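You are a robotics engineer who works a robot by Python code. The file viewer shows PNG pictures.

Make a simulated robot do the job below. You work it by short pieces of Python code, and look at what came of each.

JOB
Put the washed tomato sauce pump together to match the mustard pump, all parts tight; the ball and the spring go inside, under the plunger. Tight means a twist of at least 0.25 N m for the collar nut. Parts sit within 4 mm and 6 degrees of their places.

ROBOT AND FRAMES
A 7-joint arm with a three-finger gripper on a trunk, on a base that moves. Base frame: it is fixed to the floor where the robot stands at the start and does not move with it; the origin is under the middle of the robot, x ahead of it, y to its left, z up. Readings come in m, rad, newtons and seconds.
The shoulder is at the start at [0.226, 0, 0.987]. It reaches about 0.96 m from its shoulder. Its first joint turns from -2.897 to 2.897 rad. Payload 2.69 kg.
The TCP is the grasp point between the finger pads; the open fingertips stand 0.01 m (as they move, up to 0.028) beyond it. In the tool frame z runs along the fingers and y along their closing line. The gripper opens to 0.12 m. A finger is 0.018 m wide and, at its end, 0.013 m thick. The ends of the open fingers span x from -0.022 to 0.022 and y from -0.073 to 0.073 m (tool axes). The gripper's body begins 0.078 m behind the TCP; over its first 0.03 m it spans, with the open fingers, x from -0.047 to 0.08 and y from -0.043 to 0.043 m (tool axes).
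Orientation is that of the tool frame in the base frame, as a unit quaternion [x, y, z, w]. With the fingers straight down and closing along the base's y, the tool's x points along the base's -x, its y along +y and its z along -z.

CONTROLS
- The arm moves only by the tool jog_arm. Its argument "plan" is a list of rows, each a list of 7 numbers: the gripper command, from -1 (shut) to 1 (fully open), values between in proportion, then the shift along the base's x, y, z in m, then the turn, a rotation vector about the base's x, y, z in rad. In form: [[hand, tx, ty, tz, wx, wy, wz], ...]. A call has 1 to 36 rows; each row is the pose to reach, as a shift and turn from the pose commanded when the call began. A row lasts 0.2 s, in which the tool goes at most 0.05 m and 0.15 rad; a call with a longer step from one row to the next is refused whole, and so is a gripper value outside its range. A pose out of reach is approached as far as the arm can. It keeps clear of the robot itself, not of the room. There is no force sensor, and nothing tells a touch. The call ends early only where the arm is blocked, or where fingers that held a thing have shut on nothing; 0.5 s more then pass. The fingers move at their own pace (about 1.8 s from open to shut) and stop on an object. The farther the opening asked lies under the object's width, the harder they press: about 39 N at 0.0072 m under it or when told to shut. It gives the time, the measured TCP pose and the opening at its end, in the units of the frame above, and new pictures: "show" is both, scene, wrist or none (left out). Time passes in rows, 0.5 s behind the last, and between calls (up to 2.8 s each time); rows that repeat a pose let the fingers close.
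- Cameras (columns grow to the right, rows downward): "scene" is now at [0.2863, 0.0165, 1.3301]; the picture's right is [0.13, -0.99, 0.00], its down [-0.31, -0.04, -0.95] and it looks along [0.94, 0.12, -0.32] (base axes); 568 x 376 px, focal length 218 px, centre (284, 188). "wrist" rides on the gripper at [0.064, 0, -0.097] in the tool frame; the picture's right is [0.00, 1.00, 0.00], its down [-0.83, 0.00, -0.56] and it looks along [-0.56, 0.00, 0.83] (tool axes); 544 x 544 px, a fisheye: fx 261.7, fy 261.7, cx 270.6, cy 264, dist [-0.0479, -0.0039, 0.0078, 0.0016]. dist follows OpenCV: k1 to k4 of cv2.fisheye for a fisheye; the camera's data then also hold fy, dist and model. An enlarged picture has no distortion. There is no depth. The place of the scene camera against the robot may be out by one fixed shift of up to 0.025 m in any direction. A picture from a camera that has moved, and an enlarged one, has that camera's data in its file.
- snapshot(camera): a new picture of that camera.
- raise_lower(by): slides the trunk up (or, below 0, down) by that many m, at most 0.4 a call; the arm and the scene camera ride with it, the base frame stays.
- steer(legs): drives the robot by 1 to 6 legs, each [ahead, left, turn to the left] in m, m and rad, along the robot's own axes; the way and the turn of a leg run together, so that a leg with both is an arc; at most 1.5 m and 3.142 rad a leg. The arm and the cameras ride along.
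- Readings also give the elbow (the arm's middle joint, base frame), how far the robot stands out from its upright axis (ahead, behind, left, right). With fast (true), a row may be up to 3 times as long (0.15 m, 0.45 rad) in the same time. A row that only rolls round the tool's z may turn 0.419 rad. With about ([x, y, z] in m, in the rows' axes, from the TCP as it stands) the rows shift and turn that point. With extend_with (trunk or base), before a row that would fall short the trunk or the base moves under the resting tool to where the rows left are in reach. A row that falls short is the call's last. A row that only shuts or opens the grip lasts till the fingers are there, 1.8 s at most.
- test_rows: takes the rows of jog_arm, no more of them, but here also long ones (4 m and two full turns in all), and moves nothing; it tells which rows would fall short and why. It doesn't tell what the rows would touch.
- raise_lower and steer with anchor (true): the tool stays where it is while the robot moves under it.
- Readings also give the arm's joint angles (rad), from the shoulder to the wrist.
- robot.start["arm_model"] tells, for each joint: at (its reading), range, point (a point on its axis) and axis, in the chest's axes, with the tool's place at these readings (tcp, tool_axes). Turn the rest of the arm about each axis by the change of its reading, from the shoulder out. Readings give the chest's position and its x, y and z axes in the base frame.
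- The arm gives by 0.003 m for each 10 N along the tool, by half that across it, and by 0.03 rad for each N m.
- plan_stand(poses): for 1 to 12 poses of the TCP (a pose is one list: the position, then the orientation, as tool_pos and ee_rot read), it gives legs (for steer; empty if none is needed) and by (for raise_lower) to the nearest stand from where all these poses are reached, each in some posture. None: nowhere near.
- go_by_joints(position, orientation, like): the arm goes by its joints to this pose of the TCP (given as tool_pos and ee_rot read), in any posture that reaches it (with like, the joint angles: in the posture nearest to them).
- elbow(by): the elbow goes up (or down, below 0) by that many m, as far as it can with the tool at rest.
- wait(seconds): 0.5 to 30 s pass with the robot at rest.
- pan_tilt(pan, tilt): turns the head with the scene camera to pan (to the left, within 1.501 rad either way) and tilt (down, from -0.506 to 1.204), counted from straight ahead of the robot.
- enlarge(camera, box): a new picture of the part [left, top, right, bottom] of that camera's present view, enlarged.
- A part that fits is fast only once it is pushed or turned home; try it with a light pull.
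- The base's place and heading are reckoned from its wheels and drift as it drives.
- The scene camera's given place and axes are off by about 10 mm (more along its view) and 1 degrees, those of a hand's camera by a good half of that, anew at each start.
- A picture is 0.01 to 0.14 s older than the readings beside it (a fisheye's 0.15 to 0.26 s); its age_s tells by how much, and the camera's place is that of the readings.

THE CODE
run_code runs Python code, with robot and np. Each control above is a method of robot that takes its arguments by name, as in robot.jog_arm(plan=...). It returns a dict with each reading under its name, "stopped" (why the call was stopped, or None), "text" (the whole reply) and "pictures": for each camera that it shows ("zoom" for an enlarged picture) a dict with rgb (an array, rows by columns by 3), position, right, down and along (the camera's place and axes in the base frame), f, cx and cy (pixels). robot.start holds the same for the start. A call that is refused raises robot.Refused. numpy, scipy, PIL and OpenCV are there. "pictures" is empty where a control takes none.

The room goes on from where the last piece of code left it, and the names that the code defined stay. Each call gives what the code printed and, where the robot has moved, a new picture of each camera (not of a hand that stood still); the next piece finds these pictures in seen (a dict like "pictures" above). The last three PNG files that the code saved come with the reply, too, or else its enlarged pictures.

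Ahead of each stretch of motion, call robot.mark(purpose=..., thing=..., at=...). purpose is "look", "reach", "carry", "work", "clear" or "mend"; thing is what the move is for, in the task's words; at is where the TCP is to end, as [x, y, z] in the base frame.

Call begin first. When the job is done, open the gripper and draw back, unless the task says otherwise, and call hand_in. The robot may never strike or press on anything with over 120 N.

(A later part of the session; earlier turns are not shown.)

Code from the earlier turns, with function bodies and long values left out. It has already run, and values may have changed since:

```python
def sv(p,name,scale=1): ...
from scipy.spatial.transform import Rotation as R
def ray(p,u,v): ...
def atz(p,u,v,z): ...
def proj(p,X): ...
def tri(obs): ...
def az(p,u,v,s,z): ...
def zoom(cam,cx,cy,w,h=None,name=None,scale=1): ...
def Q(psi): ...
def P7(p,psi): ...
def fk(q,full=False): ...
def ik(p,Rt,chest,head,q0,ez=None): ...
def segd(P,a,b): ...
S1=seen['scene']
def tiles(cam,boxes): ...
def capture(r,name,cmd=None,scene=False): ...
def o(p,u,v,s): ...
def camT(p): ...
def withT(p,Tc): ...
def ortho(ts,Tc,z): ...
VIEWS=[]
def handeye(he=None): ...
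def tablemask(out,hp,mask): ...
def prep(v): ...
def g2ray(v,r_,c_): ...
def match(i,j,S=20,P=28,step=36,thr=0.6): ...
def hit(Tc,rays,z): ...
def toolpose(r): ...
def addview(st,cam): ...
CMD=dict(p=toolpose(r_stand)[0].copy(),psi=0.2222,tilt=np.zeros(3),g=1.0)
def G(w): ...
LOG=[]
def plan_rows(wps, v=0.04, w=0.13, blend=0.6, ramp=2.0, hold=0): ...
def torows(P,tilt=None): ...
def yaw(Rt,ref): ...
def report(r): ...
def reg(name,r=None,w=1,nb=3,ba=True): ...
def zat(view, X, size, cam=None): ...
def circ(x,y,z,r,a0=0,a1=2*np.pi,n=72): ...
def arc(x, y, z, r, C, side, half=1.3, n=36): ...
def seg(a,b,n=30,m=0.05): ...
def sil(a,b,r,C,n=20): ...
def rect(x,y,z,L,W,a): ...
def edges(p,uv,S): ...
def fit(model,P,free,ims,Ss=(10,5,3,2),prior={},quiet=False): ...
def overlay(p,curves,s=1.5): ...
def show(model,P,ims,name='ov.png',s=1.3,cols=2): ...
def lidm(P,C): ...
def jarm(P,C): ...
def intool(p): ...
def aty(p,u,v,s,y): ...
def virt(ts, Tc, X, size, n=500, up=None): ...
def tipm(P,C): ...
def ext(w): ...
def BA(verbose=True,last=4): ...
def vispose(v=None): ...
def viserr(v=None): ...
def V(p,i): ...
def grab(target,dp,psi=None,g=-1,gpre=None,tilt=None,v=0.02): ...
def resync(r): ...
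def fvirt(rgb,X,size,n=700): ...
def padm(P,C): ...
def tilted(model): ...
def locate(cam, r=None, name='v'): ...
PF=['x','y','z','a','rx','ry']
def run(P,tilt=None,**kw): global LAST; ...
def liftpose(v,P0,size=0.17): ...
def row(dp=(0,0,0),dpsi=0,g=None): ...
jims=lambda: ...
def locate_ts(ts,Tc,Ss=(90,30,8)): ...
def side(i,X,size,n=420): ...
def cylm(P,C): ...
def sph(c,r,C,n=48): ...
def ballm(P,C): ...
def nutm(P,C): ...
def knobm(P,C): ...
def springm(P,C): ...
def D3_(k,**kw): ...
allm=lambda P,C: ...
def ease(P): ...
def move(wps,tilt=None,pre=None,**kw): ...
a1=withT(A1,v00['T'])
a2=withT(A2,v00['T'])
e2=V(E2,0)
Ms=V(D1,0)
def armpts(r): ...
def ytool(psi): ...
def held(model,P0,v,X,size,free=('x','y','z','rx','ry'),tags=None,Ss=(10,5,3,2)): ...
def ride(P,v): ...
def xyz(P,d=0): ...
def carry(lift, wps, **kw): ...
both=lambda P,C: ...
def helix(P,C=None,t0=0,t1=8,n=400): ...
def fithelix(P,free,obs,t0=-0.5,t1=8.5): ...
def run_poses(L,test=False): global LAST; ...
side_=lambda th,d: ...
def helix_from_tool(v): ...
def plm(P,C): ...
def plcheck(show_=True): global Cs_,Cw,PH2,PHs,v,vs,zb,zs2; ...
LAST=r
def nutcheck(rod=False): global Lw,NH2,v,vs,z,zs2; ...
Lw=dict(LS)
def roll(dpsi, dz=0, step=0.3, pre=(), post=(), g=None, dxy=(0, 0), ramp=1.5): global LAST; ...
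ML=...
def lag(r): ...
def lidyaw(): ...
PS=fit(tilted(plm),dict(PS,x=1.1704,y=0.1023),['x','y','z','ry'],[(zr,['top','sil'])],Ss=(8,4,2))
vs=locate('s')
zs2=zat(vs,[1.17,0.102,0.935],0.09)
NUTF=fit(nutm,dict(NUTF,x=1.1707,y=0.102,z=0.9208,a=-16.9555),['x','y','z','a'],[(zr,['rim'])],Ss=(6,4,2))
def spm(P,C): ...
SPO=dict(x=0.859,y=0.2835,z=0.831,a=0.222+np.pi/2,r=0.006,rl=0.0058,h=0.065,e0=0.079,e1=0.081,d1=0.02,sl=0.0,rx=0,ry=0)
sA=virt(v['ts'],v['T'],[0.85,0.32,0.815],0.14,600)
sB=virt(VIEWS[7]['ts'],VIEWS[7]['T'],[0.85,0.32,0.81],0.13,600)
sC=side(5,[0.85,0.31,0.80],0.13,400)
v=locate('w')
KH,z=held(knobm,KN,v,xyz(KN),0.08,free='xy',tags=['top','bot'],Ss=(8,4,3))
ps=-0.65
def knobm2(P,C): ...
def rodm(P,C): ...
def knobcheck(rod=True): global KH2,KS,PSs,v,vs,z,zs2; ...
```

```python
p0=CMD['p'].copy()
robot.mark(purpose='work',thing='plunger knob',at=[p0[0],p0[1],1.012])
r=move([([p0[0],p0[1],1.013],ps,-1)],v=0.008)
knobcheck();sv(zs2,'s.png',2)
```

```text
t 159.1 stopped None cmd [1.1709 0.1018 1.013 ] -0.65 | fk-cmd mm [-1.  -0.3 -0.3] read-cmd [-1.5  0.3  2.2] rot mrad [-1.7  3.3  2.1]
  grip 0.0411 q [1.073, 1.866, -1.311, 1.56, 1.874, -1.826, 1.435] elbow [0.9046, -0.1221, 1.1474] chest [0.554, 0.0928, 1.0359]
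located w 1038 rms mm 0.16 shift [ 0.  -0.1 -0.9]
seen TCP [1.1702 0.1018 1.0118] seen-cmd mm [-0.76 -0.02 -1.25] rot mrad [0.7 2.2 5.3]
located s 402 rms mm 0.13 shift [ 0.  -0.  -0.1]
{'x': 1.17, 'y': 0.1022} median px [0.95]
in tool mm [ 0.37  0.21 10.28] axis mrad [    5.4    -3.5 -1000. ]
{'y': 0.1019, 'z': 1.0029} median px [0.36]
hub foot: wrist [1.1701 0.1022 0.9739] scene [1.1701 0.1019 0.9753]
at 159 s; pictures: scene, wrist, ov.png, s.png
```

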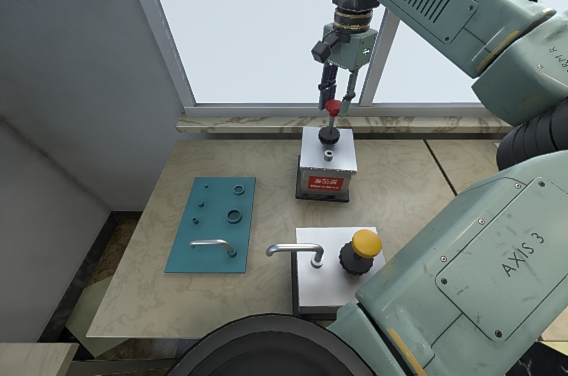

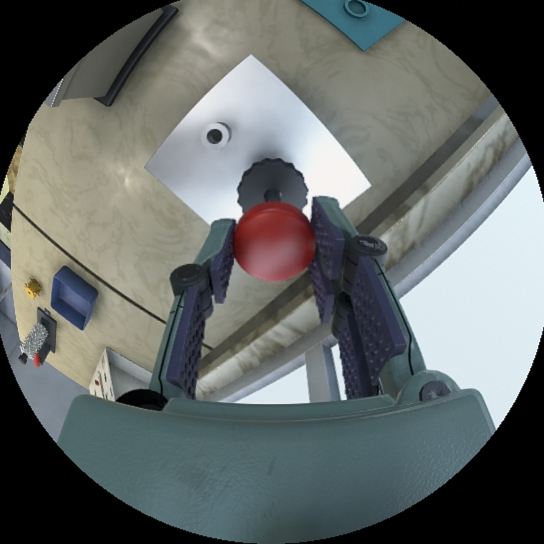

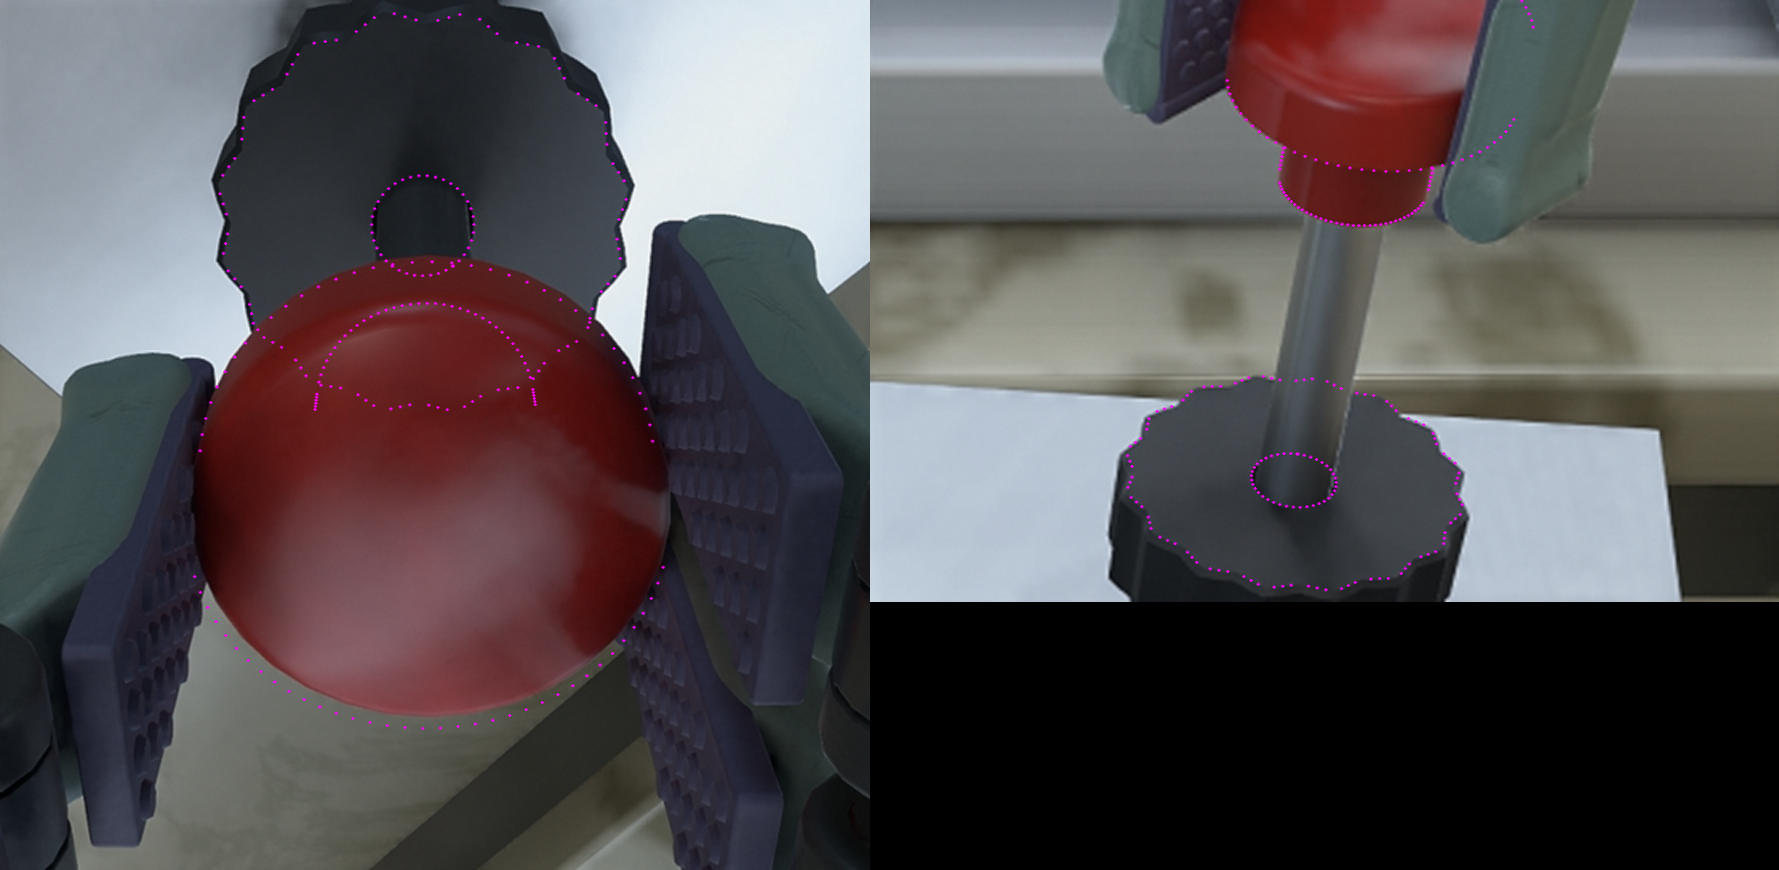

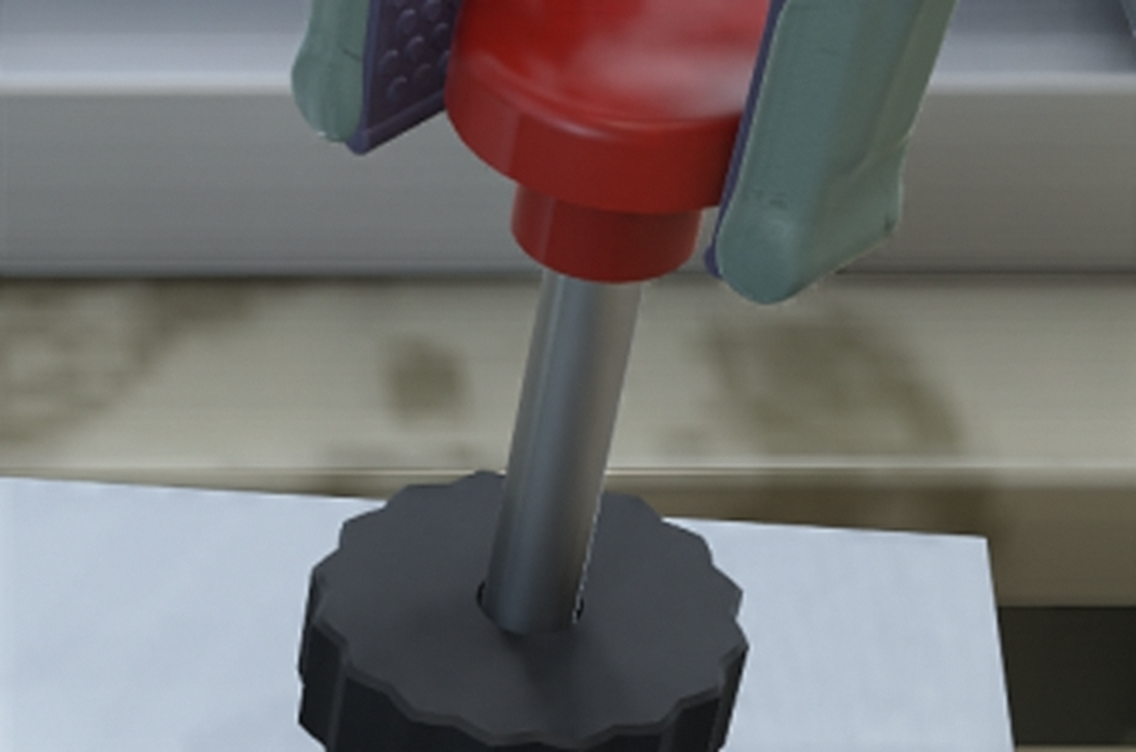

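```python
robot.mark(purpose='work',thing='plunger knob',at=[p0[0],p0[1],0.9915])
r=move([([p0[0]+0.0001,p0[1],0.989],ps,-1)],v=0.008)
S_=dict(SPO,x=0.8637,y=0.2835,z=0.834)
si=[(sA,['hor']),(sB,['up','hor']),(a1,['up','hor']),(e2,['up','hor']),(sC,['up','hor'])]
S_=fit(spm,S_,['x','y','z','a'],si,Ss=(14,8,5))
S_=fit(tilted(spm),S_,['x','y','z','a','r','rx','ry','sl'],si,Ss=(4,3,2))
e_=np.array([np.cos(ML['a']),np.sin(ML['a'])]);MS=dict(S_,x=ML['x']+0.0649*e_[0],y=ML['y']+0.0649*e_[1],z=0.959,a=ML['a'],rx=0,ry=0)
mi=[(Ms,['up','hor']),(a2,['up','hor'])]
MS=fit(spm,MS,['x','y','z','a'],mi,Ss=(12,8,5));MS=fit(spm,MS,['x','y','z','a','sl','r'],mi,Ss=(4,3,2))
show(lambda P,C:tilted(spm)(S_,C)+spm(MS,C),None,[sA,sB,sC,a1,e2,a2],cols=3,s=1.1)
```

```text
t 160.6 stopped None cmd [1.171  0.1018 0.989 ] -0.65 | fk-cmd mm [-0.6  0.2  2.2] read-cmd [ 0.1 -0.   3.6] rot mrad [-0.   2.2  2.3]
  grip 0.0411 q [1.08, 1.831, -1.328, 1.593, 1.845, -1.801, 1.447] elbow [0.9044, -0.1233, 1.1363] chest [0.5535, 0.0927, 1.0362]
{'x': 0.8627, 'y': 0.2852, 'z': 0.8338, 'a': 1.7834} median px [0.79, 1.39, 0.97, 0.85, 1.19]
{'x': 0.8622, 'y': 0.2873, 'z': 0.8361, 'a': 1.7803, 'r': 0.0059, 'rx': -0.0655, 'ry': -0.0156, 'sl': -0.0004} median px [0.2, 0.16, 0.39, 0.53, 0.28]
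{'x': 0.8405, 'y': 0.091, 'z': 0.9607, 'a': 1.8116} median px [0.32, 0.16]
{'x': 0.8403, 'y': 0.091, 'z': 0.9608, 'a': 1.804, 'sl': -0.0002, 'r': 0.0058} median px [0.14, 0.13]
at 161 s; pictures: scene, wrist, ov.png
```

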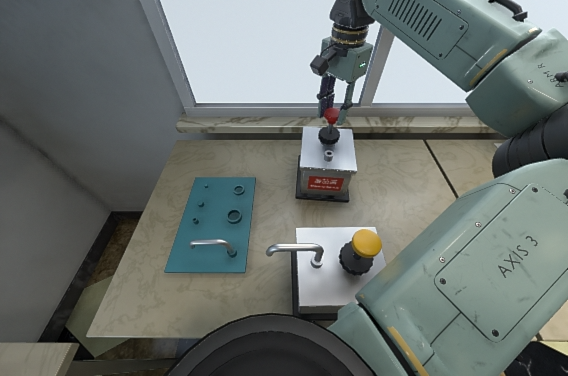

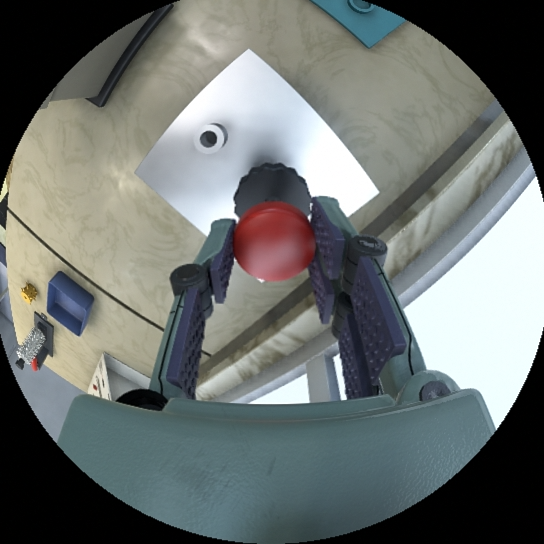

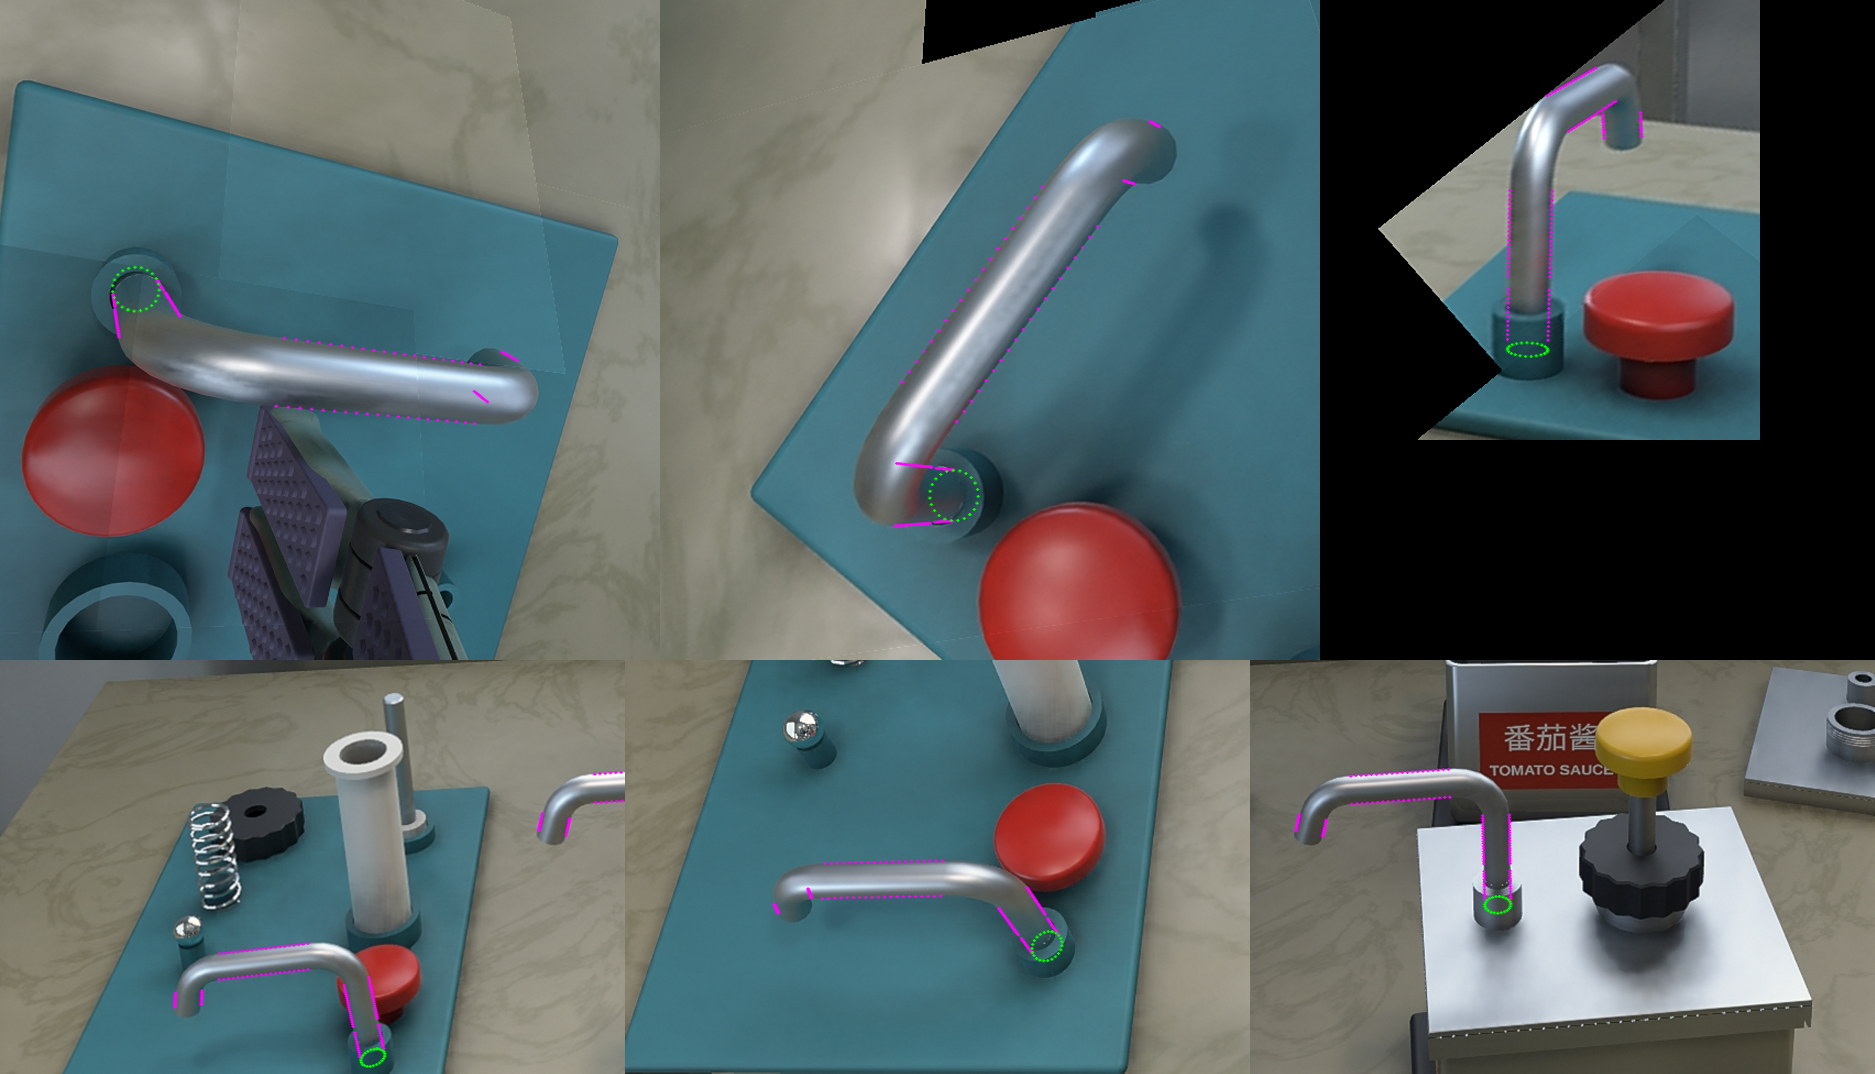

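```python
ps_=withT(S1,VIEWS[0]['T']);p,Rv=vispose(VIEWS[2])
for uv in [(495,77),(507,76),(503,64),(422,78),(430,61)]:
    oo,d=ray(ps_,*uv);s=((p-oo)@Rv[:,1])/(d@Rv[:,1]);print(uv,Rv.T@(oo+d*s-p))
SPO=dict(S_,h=0.0702,sl=0.0,rl=0.0058,r=0.0059)
tl=np.array([SPO['rx'],SPO['ry'],0]);Rt_=R.from_rotvec(tl);psO=SPO['a']
tgO=xyz(SPO)+Rt_.apply([0.0065*np.cos(psO),0.0065*np.sin(psO),-0.013]);upO=Rt_.apply([0,0,1]);print(tgO)
q,e,pts=ik(tgO,(Rt_*Q(psO)).as_matrix(),np.array([0.5539,0.0933,1.035]),0.2225,np.array([0.8,1.7,-1.5,2.4,1.7,-1.5,0]),0.06);print(q,e,pts)
```

```text
(495, 77) [ 0.0679  0.     -0.1161]
(507, 76) [ 0.0837 -0.     -0.1206]
(503, 64) [ 0.0655 -0.     -0.1382]
(422, 78) [-0.0466  0.     -0.0942]
(430, 61) [-0.0473  0.     -0.1264]
[0.8611 0.2927 0.8227]
[ 0.7455  1.7352 -1.5382  2.5333  1.7052 -1.5206  0.2245] 1.18396690014073e-10 [[ 0.6514  0.1154  1.135 ]
 [ 0.6514  0.1154  1.035 ]
 [ 0.7438  0.0621  1.0526]
 [ 0.9765 -0.0314  1.095 ]
 [ 0.9598  0.0876  1.0859]
 [ 0.8573  0.3081  1.0575]
 [ 0.8584  0.3035  0.9877]]
at 161 s; pictures: none, as the robot has not moved
```

```python
robot.mark(purpose='clear',thing='plunger knob',at=list(CMD['p']))
r=run([row(g=G(0.056))])
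robot.mark(purpose='reach',thing='spout',at=list(tgO))
p0=CMD['p'].copy();g=G(0.034)
r=move([([p0[0],p0[1],1.035],CMD['psi'],G(0.056)),([0.95,0.30,1.0],0.9,G(0.04)),(tgO+upO*0.12,psO-0.1,g),(tgO+upO*0.054,psO,g)],tilt=tl,v=0.028,w=0.125,ramp=3)
v=locate('w');dp,dr=viserr(v)
z=zat(v,xyz(SPO,0.015),0.11);O2=fit(tilted(spm),SPO,PF,[(z,['up','hor'])]+si,Ss=(4,3,2));show(tilted(spm),O2,[z],s=1.6)
```

```text
t 161.4 stopped None cmd [1.171  0.1018 0.989 ] -0.65 | fk-cmd mm [-0.7  0.  -0.6] read-cmd [-0.3 -0.4  1. ] rot mrad [-2.2  0.4  2. ]
  grip 0.0557 q [1.082, 1.829, -1.332, 1.599, 1.841, -1.796, 1.449] elbow [0.9017, -0.1265, 1.1359] chest [0.554, 0.0928, 1.0359]
t 167.3 stopped None cmd [0.8602 0.2963 0.8766] 1.7803 | fk-cmd mm [-0.6  0.1  0.2] read-cmd [ 0.3 -0.4  0.4] rot mrad [-2.6 -0.2 -1. ]
  grip 0.0331 q [0.723, 1.686, -1.33, 2.499, 1.848, -1.689, 0.241] elbow [0.9811, -0.0268, 1.0833] chest [0.5542, 0.0932, 1.0339]
located w 478 rms mm 0.16 shift [ 1.7 -2.3 -1.2]
seen TCP [0.861  0.2948 0.876 ] seen-cmd mm [ 0.8  -1.46 -0.55] rot mrad [-61.  -13.7  -0.7]
{'x': 0.8623, 'y': 0.287, 'z': 0.8359, 'a': 1.7804, 'rx': -0.0561, 'ry': -0.0141} median px [0.42, 0.18, 0.19, 0.39, 0.53, 0.33]
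at 167 s; pictures: scene, wrist, ov.png
```

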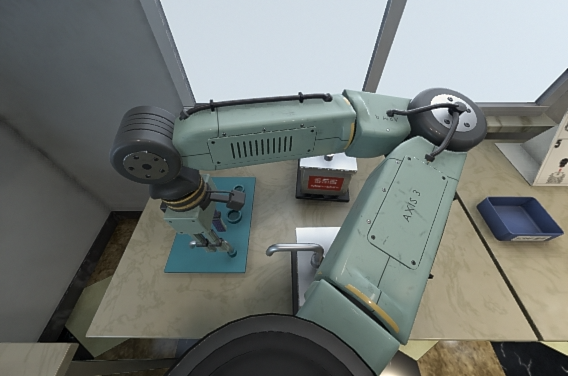

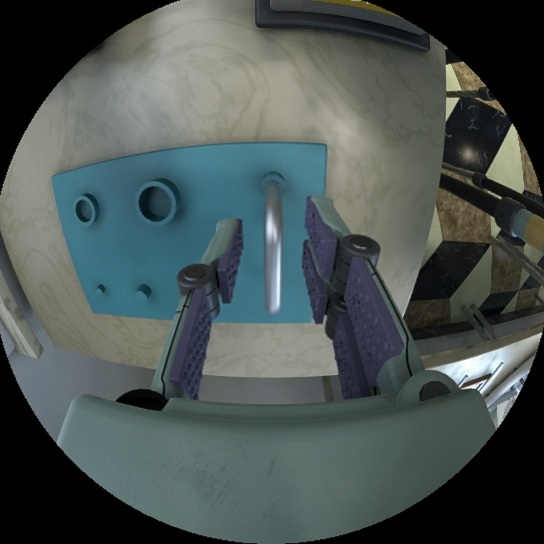

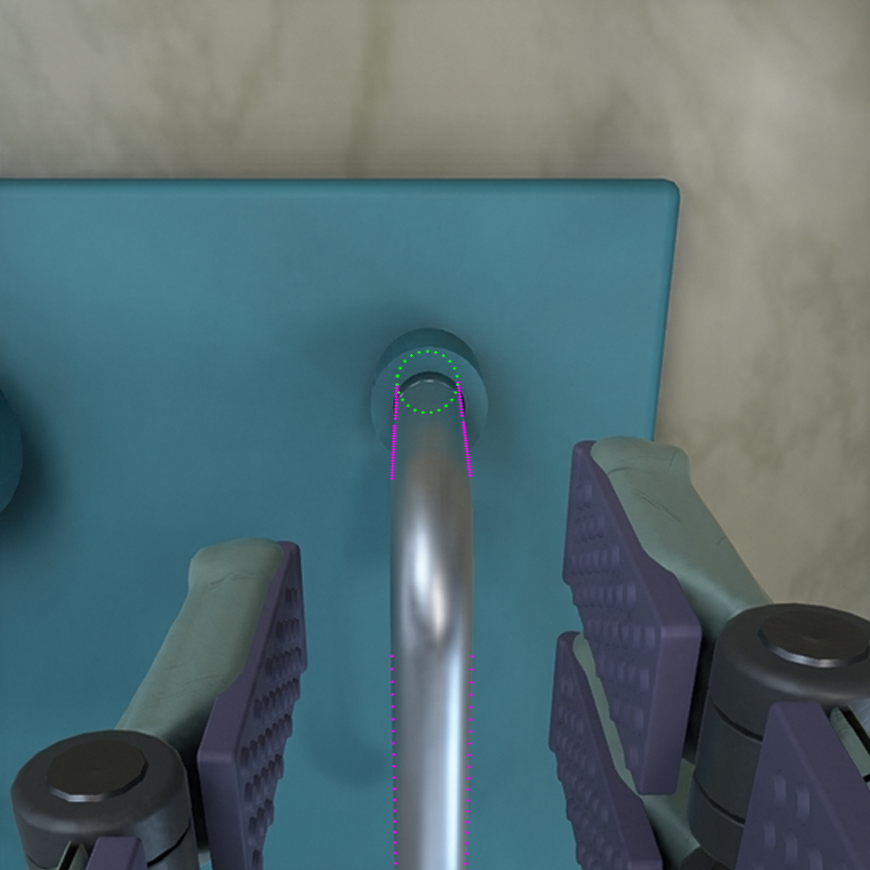

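```python
import inspect
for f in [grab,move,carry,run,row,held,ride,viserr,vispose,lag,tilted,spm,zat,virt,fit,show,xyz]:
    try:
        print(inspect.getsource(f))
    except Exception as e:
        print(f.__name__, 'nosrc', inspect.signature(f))
print(CMD); print(O2); print(MS); print(Lw); print(ML); print(tgO, upO, psO, tl)
a=robot.snapshot(camera='wrist'); b=robot.snapshot(camera='scene')
sv(a['pictures']['wrist'],'w0',1.5); sv(b['pictures']['scene'],'s0',2)
```

```text
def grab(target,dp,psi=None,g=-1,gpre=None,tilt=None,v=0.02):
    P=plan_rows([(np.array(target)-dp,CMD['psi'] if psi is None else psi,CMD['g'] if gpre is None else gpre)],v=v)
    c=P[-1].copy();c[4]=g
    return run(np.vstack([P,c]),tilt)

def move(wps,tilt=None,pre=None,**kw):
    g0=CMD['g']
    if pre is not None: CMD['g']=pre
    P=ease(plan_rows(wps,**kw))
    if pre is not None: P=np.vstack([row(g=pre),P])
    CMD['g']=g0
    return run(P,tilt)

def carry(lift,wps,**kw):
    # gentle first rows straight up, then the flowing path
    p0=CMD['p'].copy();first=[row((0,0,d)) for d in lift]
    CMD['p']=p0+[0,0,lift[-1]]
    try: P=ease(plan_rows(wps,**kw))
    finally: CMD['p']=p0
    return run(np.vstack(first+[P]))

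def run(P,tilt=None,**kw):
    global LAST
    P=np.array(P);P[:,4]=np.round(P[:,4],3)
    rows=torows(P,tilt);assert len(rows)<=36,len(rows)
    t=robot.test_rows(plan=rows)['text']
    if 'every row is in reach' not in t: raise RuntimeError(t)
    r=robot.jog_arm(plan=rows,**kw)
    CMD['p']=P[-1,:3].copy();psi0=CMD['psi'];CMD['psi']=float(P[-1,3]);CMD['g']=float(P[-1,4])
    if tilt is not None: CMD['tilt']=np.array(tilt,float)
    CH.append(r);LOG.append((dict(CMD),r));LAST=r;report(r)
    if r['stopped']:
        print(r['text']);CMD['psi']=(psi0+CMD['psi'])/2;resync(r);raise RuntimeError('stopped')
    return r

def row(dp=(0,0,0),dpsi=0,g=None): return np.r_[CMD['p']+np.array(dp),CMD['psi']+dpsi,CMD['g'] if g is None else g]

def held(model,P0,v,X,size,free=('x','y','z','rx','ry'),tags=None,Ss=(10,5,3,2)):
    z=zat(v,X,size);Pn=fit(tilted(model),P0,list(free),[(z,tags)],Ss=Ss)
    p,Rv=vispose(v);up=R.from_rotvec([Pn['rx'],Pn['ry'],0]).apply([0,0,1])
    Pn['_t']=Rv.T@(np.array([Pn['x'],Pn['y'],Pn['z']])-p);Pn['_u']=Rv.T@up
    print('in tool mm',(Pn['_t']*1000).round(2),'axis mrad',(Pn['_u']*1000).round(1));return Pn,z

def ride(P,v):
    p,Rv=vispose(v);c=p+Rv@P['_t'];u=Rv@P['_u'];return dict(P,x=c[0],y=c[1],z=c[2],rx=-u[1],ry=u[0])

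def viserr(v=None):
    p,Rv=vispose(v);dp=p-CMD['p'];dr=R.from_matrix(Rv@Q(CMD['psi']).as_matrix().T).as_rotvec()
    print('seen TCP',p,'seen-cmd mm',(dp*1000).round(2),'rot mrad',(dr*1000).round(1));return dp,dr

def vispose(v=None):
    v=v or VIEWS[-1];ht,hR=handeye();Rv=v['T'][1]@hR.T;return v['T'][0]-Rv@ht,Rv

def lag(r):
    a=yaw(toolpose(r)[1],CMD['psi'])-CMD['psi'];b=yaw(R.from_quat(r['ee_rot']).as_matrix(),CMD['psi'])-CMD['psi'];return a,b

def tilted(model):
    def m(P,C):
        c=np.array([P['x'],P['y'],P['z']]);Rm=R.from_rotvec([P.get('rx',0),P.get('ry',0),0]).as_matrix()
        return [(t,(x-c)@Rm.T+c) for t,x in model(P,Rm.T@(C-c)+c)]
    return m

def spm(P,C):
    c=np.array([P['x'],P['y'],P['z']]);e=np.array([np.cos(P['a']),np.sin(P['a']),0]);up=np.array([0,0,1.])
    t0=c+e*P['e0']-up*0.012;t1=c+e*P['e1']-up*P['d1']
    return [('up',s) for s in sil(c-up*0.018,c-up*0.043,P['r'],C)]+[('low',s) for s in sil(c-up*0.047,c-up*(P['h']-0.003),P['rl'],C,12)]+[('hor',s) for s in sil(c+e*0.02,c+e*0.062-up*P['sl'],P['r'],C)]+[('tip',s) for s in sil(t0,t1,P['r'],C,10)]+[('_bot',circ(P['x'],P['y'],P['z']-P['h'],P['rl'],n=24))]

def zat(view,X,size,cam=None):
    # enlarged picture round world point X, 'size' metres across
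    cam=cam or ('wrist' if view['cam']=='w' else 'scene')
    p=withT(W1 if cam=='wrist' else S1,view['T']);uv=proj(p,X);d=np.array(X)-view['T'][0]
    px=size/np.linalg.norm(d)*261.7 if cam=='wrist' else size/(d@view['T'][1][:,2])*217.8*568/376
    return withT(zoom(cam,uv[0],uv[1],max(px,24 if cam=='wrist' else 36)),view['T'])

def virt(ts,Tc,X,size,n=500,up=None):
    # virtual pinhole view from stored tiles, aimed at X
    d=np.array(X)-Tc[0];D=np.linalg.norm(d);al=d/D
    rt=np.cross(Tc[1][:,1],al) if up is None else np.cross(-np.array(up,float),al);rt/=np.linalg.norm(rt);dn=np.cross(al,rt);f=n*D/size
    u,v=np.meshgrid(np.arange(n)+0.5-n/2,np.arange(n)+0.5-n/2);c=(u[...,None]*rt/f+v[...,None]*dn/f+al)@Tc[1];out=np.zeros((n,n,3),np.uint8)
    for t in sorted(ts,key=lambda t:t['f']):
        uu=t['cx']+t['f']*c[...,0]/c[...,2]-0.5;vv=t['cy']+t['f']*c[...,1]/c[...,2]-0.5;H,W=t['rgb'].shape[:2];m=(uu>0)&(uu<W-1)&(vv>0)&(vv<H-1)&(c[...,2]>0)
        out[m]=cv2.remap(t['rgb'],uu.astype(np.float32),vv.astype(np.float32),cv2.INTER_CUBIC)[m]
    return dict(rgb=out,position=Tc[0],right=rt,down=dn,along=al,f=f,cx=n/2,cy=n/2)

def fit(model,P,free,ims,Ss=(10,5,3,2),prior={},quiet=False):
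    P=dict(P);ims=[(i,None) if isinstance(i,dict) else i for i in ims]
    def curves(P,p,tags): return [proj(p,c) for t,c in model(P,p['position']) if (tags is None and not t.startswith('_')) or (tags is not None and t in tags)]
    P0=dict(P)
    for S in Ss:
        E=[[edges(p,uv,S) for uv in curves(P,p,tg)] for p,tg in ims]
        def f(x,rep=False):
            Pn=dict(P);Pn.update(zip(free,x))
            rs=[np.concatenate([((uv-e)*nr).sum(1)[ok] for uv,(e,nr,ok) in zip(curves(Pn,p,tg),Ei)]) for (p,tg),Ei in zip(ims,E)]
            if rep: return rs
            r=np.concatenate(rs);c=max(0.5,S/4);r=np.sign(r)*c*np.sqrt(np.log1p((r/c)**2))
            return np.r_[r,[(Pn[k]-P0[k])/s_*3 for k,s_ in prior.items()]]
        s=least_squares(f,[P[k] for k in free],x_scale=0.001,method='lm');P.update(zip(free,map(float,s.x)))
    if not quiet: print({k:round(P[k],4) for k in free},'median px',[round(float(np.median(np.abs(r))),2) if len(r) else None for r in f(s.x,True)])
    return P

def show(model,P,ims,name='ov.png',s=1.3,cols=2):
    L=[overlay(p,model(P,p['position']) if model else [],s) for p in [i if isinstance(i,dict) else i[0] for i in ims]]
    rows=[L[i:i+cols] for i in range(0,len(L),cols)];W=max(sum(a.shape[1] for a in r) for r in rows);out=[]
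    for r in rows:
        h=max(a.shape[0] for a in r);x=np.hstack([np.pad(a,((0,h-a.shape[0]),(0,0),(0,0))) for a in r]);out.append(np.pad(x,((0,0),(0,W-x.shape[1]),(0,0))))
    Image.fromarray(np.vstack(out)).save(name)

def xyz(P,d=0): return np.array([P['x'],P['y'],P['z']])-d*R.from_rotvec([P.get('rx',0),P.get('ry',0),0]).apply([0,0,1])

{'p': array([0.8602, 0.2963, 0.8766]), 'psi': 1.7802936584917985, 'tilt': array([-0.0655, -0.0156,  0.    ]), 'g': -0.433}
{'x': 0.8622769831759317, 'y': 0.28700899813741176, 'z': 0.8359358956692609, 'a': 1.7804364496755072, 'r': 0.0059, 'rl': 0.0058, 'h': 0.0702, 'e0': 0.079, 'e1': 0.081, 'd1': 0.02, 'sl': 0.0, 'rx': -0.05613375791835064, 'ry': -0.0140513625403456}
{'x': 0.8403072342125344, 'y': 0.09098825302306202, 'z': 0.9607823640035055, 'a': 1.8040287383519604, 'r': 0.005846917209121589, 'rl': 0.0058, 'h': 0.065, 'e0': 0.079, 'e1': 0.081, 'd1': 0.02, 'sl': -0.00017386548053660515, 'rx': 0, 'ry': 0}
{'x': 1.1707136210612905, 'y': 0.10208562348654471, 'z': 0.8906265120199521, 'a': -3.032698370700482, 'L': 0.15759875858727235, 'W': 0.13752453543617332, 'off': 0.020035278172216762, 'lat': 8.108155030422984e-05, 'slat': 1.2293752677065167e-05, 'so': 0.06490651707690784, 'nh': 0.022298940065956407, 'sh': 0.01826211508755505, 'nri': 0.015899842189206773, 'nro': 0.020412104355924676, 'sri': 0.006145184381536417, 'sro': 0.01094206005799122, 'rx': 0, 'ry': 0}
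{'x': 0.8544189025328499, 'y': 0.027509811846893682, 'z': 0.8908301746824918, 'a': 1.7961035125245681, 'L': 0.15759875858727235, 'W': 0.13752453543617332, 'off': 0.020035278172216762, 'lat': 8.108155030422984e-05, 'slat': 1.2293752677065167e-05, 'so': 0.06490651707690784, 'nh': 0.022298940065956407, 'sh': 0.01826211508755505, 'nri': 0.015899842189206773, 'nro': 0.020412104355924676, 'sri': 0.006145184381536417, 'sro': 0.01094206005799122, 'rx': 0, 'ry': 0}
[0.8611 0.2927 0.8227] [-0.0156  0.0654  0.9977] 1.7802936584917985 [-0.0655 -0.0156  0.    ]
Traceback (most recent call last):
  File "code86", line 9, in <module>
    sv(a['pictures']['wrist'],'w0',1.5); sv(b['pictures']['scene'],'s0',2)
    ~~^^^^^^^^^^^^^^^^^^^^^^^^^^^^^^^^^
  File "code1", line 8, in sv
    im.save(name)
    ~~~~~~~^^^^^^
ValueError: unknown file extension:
at 167 s; pictures: none, as the robot has not moved
```

```python
sv(a['pictures']['wrist'],'w0.png',1.5); sv(b['pictures']['scene'],'s0.png',2)
v=locate('w');vs=locate('s');dp,dr=viserr(v)
zw=zat(v,xyz(O2,0.02),0.16);zs=zat(vs,xyz(O2,0.02),0.2)
show(tilted(spm),O2,[zw,zs],'ov.png',1.2,2)
```

```text
located w 480 rms mm 0.15 shift [ 1.7 -2.3 -1.2]
located s 106 rms mm 0.12 shift [0.4 0.6 1.3]
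seen TCP [0.861  0.2948 0.876 ] seen-cmd mm [ 0.8  -1.47 -0.54] rot mrad [-61.  -13.7  -0.7]
at 167 s; pictures: w0.png, s0.png, ov.png
```

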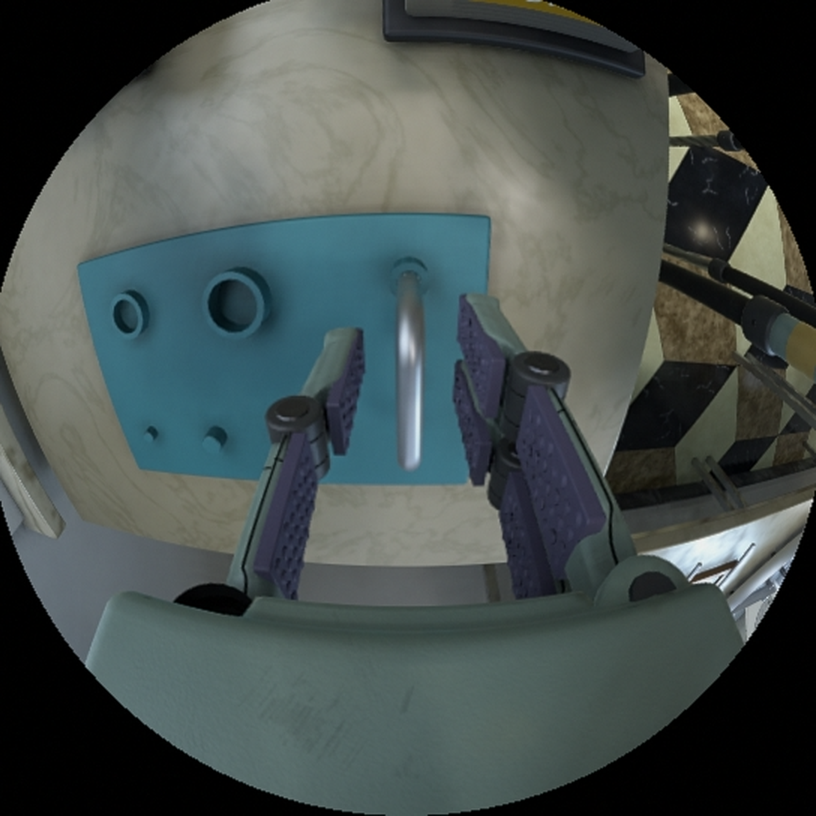

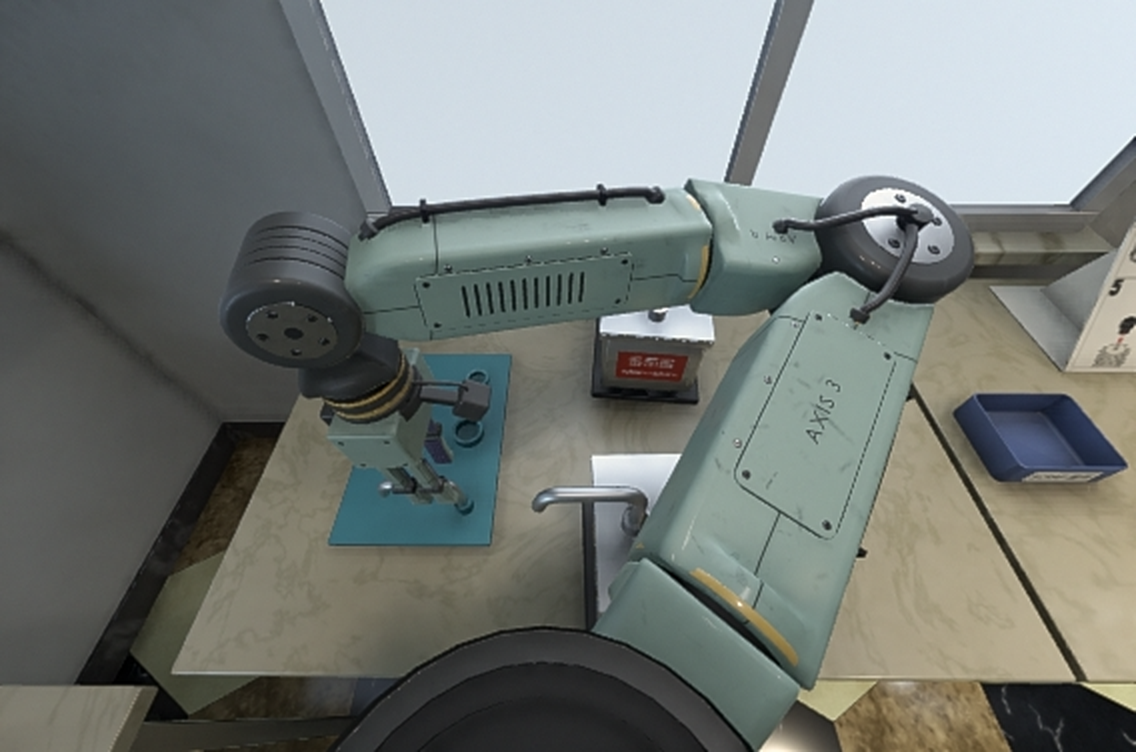

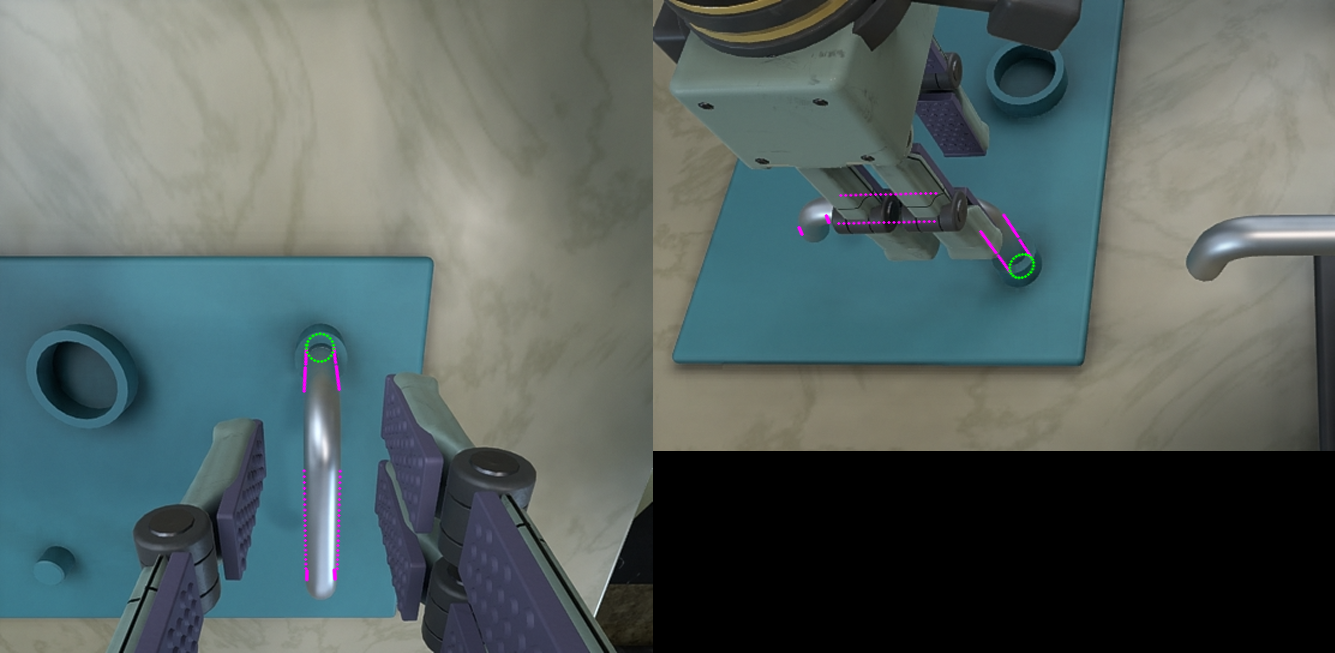

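```python
print(LAST['text'])
print(a['text'])
P=plan_rows([(tgO-dp,CMD['psi'],G(0.026))],v=0.013)
print(robot.test_rows(plan=torows(P))['text'])
for c,r in LOG[-14:]:
    print(r['t'],np.round(c['p'],3),round(c['psi'],2),r['elbow'],r['joint angles'])
print(min((r['elbow'][2],r['t'],tuple(r['elbow'])) for c,r in LOG))
```

```text
t: 167.3
tool_pos: [0.8605, 0.2959, 0.877]
ee_rot: [0.776, -0.63, 0.029, 0.022]
grip_width: 0.0331
joint angles: [0.723, 1.686, -1.33, 2.499, 1.848, -1.689, 0.241]
elbow: [0.9811, -0.0268, 1.0833]
joints allow a turn about the tool's z of: [2.793, -3.316]
trunk travel left (down, up): [-0.612, 0.001]
robot x, y, heading: [0.431, 0.0669, 0.229]
stands out: [0.586, 0.306, 0.306, 0.306]
chest position: [0.5542, 0.0932, 1.0339]
chest axes: [[0.9753, 0.2207, -0.0001], [-0.2207, 0.9753, -0.0002], [0.0, 0.0002, 1.0]]
head pan, tilt: [0.002, 0.901]
taken
every row is in reach
140.1 [1.171 0.103 0.933] -1.17 [0.892, -0.1295, 1.1528] [1.117, 1.902, -1.525, 1.67, 1.904, -1.58, 1.951]
141.2 [1.171 0.103 0.933] -1.42 [0.8933, -0.1294, 1.1453] [1.115, 1.878, -1.504, 1.67, 1.878, -1.607, 2.201]
142.2 [1.171 0.103 0.933] -1.54 [0.8953, -0.1313, 1.1468] [1.115, 1.88, -1.508, 1.669, 1.885, -1.606, 2.309]
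142.7 [1.171 0.103 0.933] -1.54 [0.8951, -0.1288, 1.1465] [1.112, 1.881, -1.51, 1.665, 1.887, -1.604, 2.334]
147.7 [0.901 0.292 0.832] 0.22 [0.9626, -0.0655, 1.0844] [0.845, 1.705, -1.506, 2.459, 1.71, -1.511, 1.616]
150.0 [0.9   0.293 0.804] 0.22 [0.9636, -0.0628, 1.0728] [0.829, 1.67, -1.59, 2.461, 1.623, -1.485, 1.628]
154.9 [1.17  0.101 1.008] -0.65 [0.9044, -0.1191, 1.1474] [1.075, 1.859, -1.316, 1.566, 1.871, -1.819, 1.435]
155.4 [1.171 0.102 1.006] -0.65 [0.9034, -0.1204, 1.1441] [1.077, 1.855, -1.318, 1.569, 1.869, -1.817, 1.436]
156.3 [1.171 0.102 0.998] -0.65 [0.9029, -0.1199, 1.14] [1.077, 1.843, -1.325, 1.58, 1.857, -1.808, 1.44]
157.5 [1.171 0.102 0.985] -0.65 [0.9005, -0.1221, 1.1369] [1.079, 1.833, -1.33, 1.59, 1.847, -1.801, 1.445]
159.1 [1.171 0.102 1.013] -0.65 [0.9046, -0.1221, 1.1474] [1.073, 1.866, -1.311, 1.56, 1.874, -1.826, 1.435]
160.6 [1.171 0.102 0.989] -0.65 [0.9044, -0.1233, 1.1363] [1.08, 1.831, -1.328, 1.593, 1.845, -1.801, 1.447]
161.4 [1.171 0.102 0.989] -0.65 [0.9017, -0.1265, 1.1359] [1.082, 1.829, -1.332, 1.599, 1.841, -1.796, 1.449]
167.3 [0.86  0.296 0.877] 1.78 [0.9811, -0.0268, 1.0833] [0.723, 1.686, -1.33, 2.499, 1.848, -1.689, 0.241]
(1.0389, 91.9, (1.0101, 0.0689, 1.0389))
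at 167 s; pictures: scene, wrist
```

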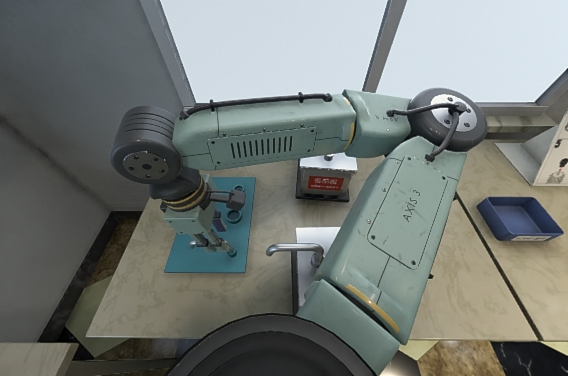

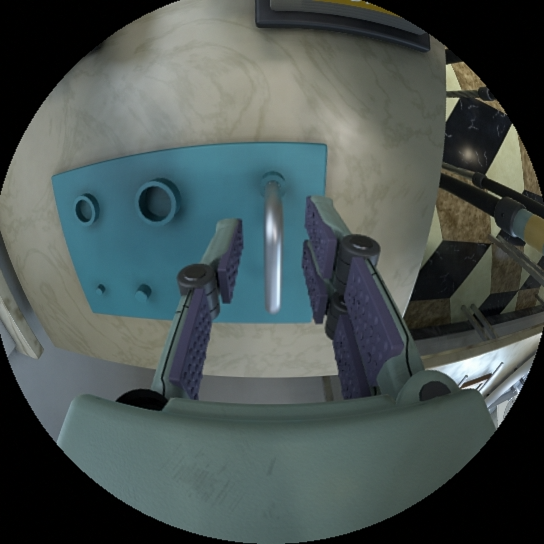

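```python
def sim(r,dpos,drot=np.zeros(3),n=20):
    r=dict(r);q=np.array(r['joint angles'],float)
    def fkq(q):
        rr=dict(r);rr['joint angles']=list(q);return toolpose(rr)
    for k in range(n):
        p,Rt=fkq(q);J=np.zeros((6,7))
        for i in range(7):
            d=q.copy();d[i]+=1e-5;p2,R2=fkq(d);J[:3,i]=(p2-p)/1e-5;J[3:,i]=R.from_matrix(R2@Rt.T).as_rotvec()/1e-5
        q=q+np.linalg.pinv(J)@np.r_[dpos,drot]/n
    return q
c0,r0=LOG[-10];c1,r1=LOG[-9]
print(r0['t'],sim(r0,c1['p']-c0['p']),r1['joint angles'])
print(sim(LAST,tgO-dp-CMD['p']))
```

```text
147.7 [ 0.833   1.676  -1.5911  2.4629  1.6256 -1.4797  1.6281] [0.829, 1.67, -1.59, 2.461, 1.623, -1.485, 1.628]
[ 0.7293  1.6283 -1.5016  2.5318  1.6763 -1.6312  0.2472]
at 167 s; pictures: none, as the robot has not moved
```

```python
robot.mark(purpose='reach',thing='spout',at=[float(x) for x in tgO])
r=grab(tgO,dp,gpre=G(0.026),v=0.013)
v=locate('w');vs=locate('s');dp,dr=viserr(v)
zw=zat(v,xyz(O2,0.02),0.12);zs=zat(vs,xyz(O2,0.02),0.16)
show(tilted(spm),O2,[zw,zs],'ov.png',1.3,2)
```

```text
t 169.8 stopped None cmd [0.8603 0.2942 0.8232] 1.7803 | fk-cmd mm [-0.6 -0.2  0.4] read-cmd [-0.9 -0.9  0.4] rot mrad [-3.8 -0.1 -2.9]
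  grip 0.0119 q [0.73, 1.634, -1.503, 2.531, 1.679, -1.627, 0.248] elbow [0.9853, -0.0292, 1.0587] chest [0.5542, 0.0931, 1.0334]
located w 363 rms mm 0.17 shift [ 1.4 -0.6 -1.2]
located s 83 rms mm 0.15 shift [0.8 0.4 1.4]
seen TCP [0.8608 0.2931 0.8223] seen-cmd mm [ 0.54 -1.11 -0.93] rot mrad [-71.3 -14.4  -0.4]
at 170 s; pictures: scene, wrist, ov.png
```

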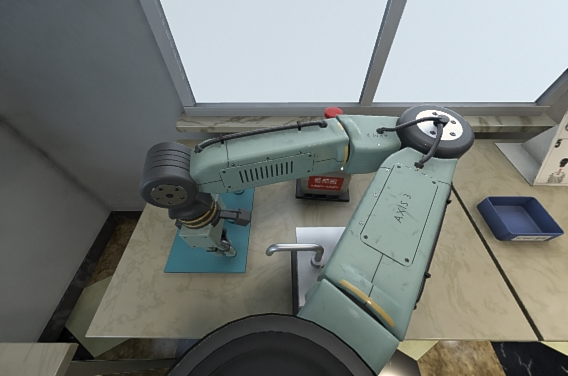

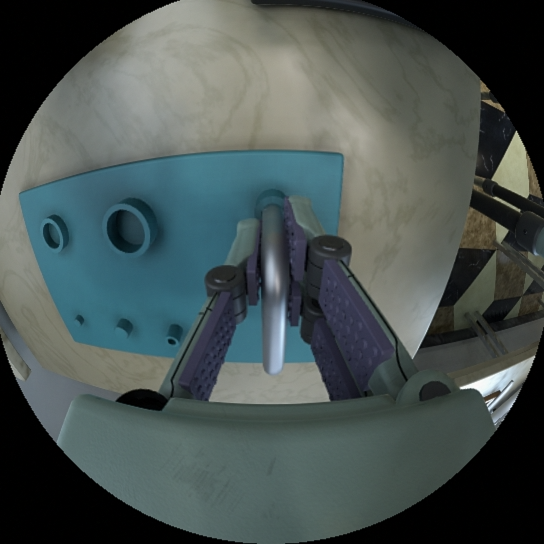

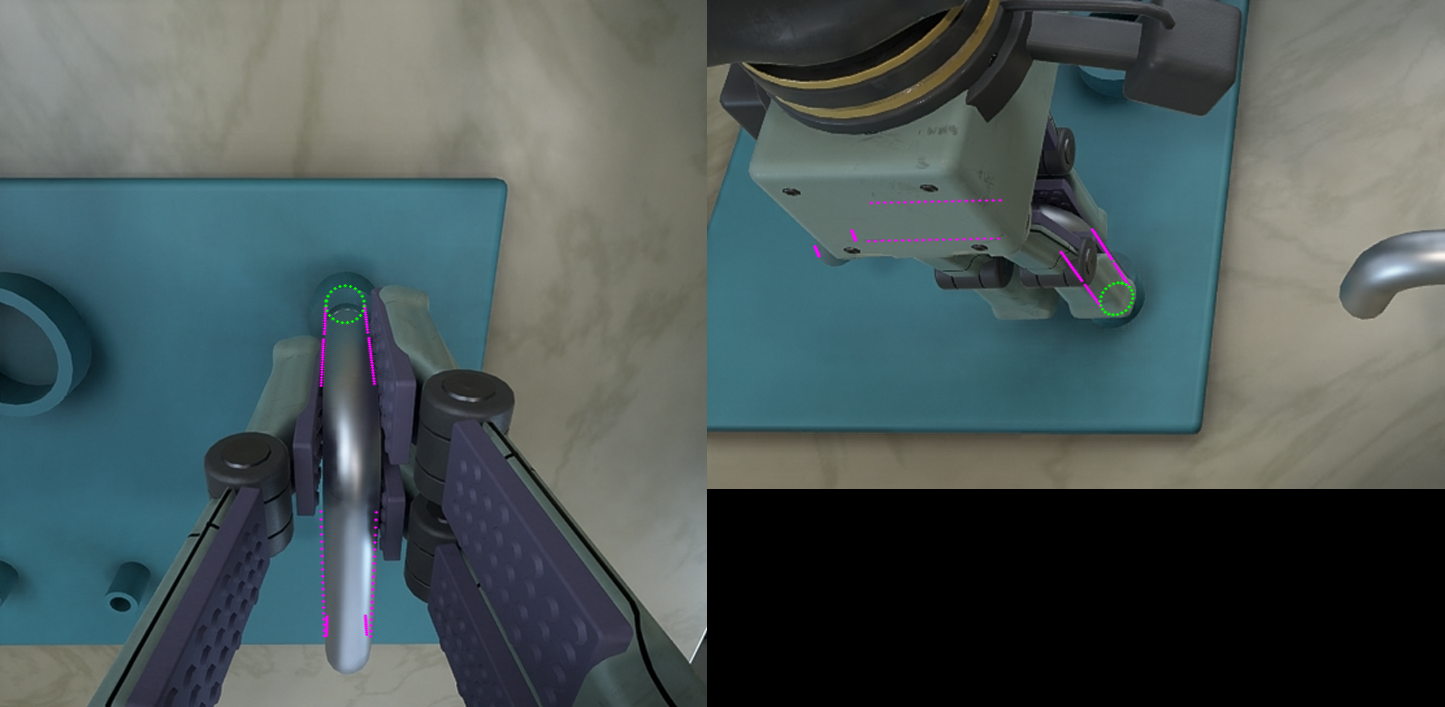

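```python
zw1=zat(v,xyz(O2,0.05),0.045);zw2=zat(v,xyz(O2,0.0)+0.07*np.array([np.cos(O2['a']),np.sin(O2['a']),-0.1]),0.06);zs1=zat(vs,xyz(O2,0.03),0.06);zs2=zat(vs,xyz(O2,0.0)+0.08*np.array([np.cos(O2['a']),np.sin(O2['a']),-0.2]),0.06)
ZG=(zw,zw1,zw2,zs,zs1,zs2,v,vs)
show(None,O2,[zw1,zw2,zs1,zs2],'raw.png',1.3,2)
show(tilted(spm),O2,[zw1,zw2,zs1,zs2],'ov.png',1.3,2)
```

```text
at 170 s; pictures: raw.png, ov.png
```

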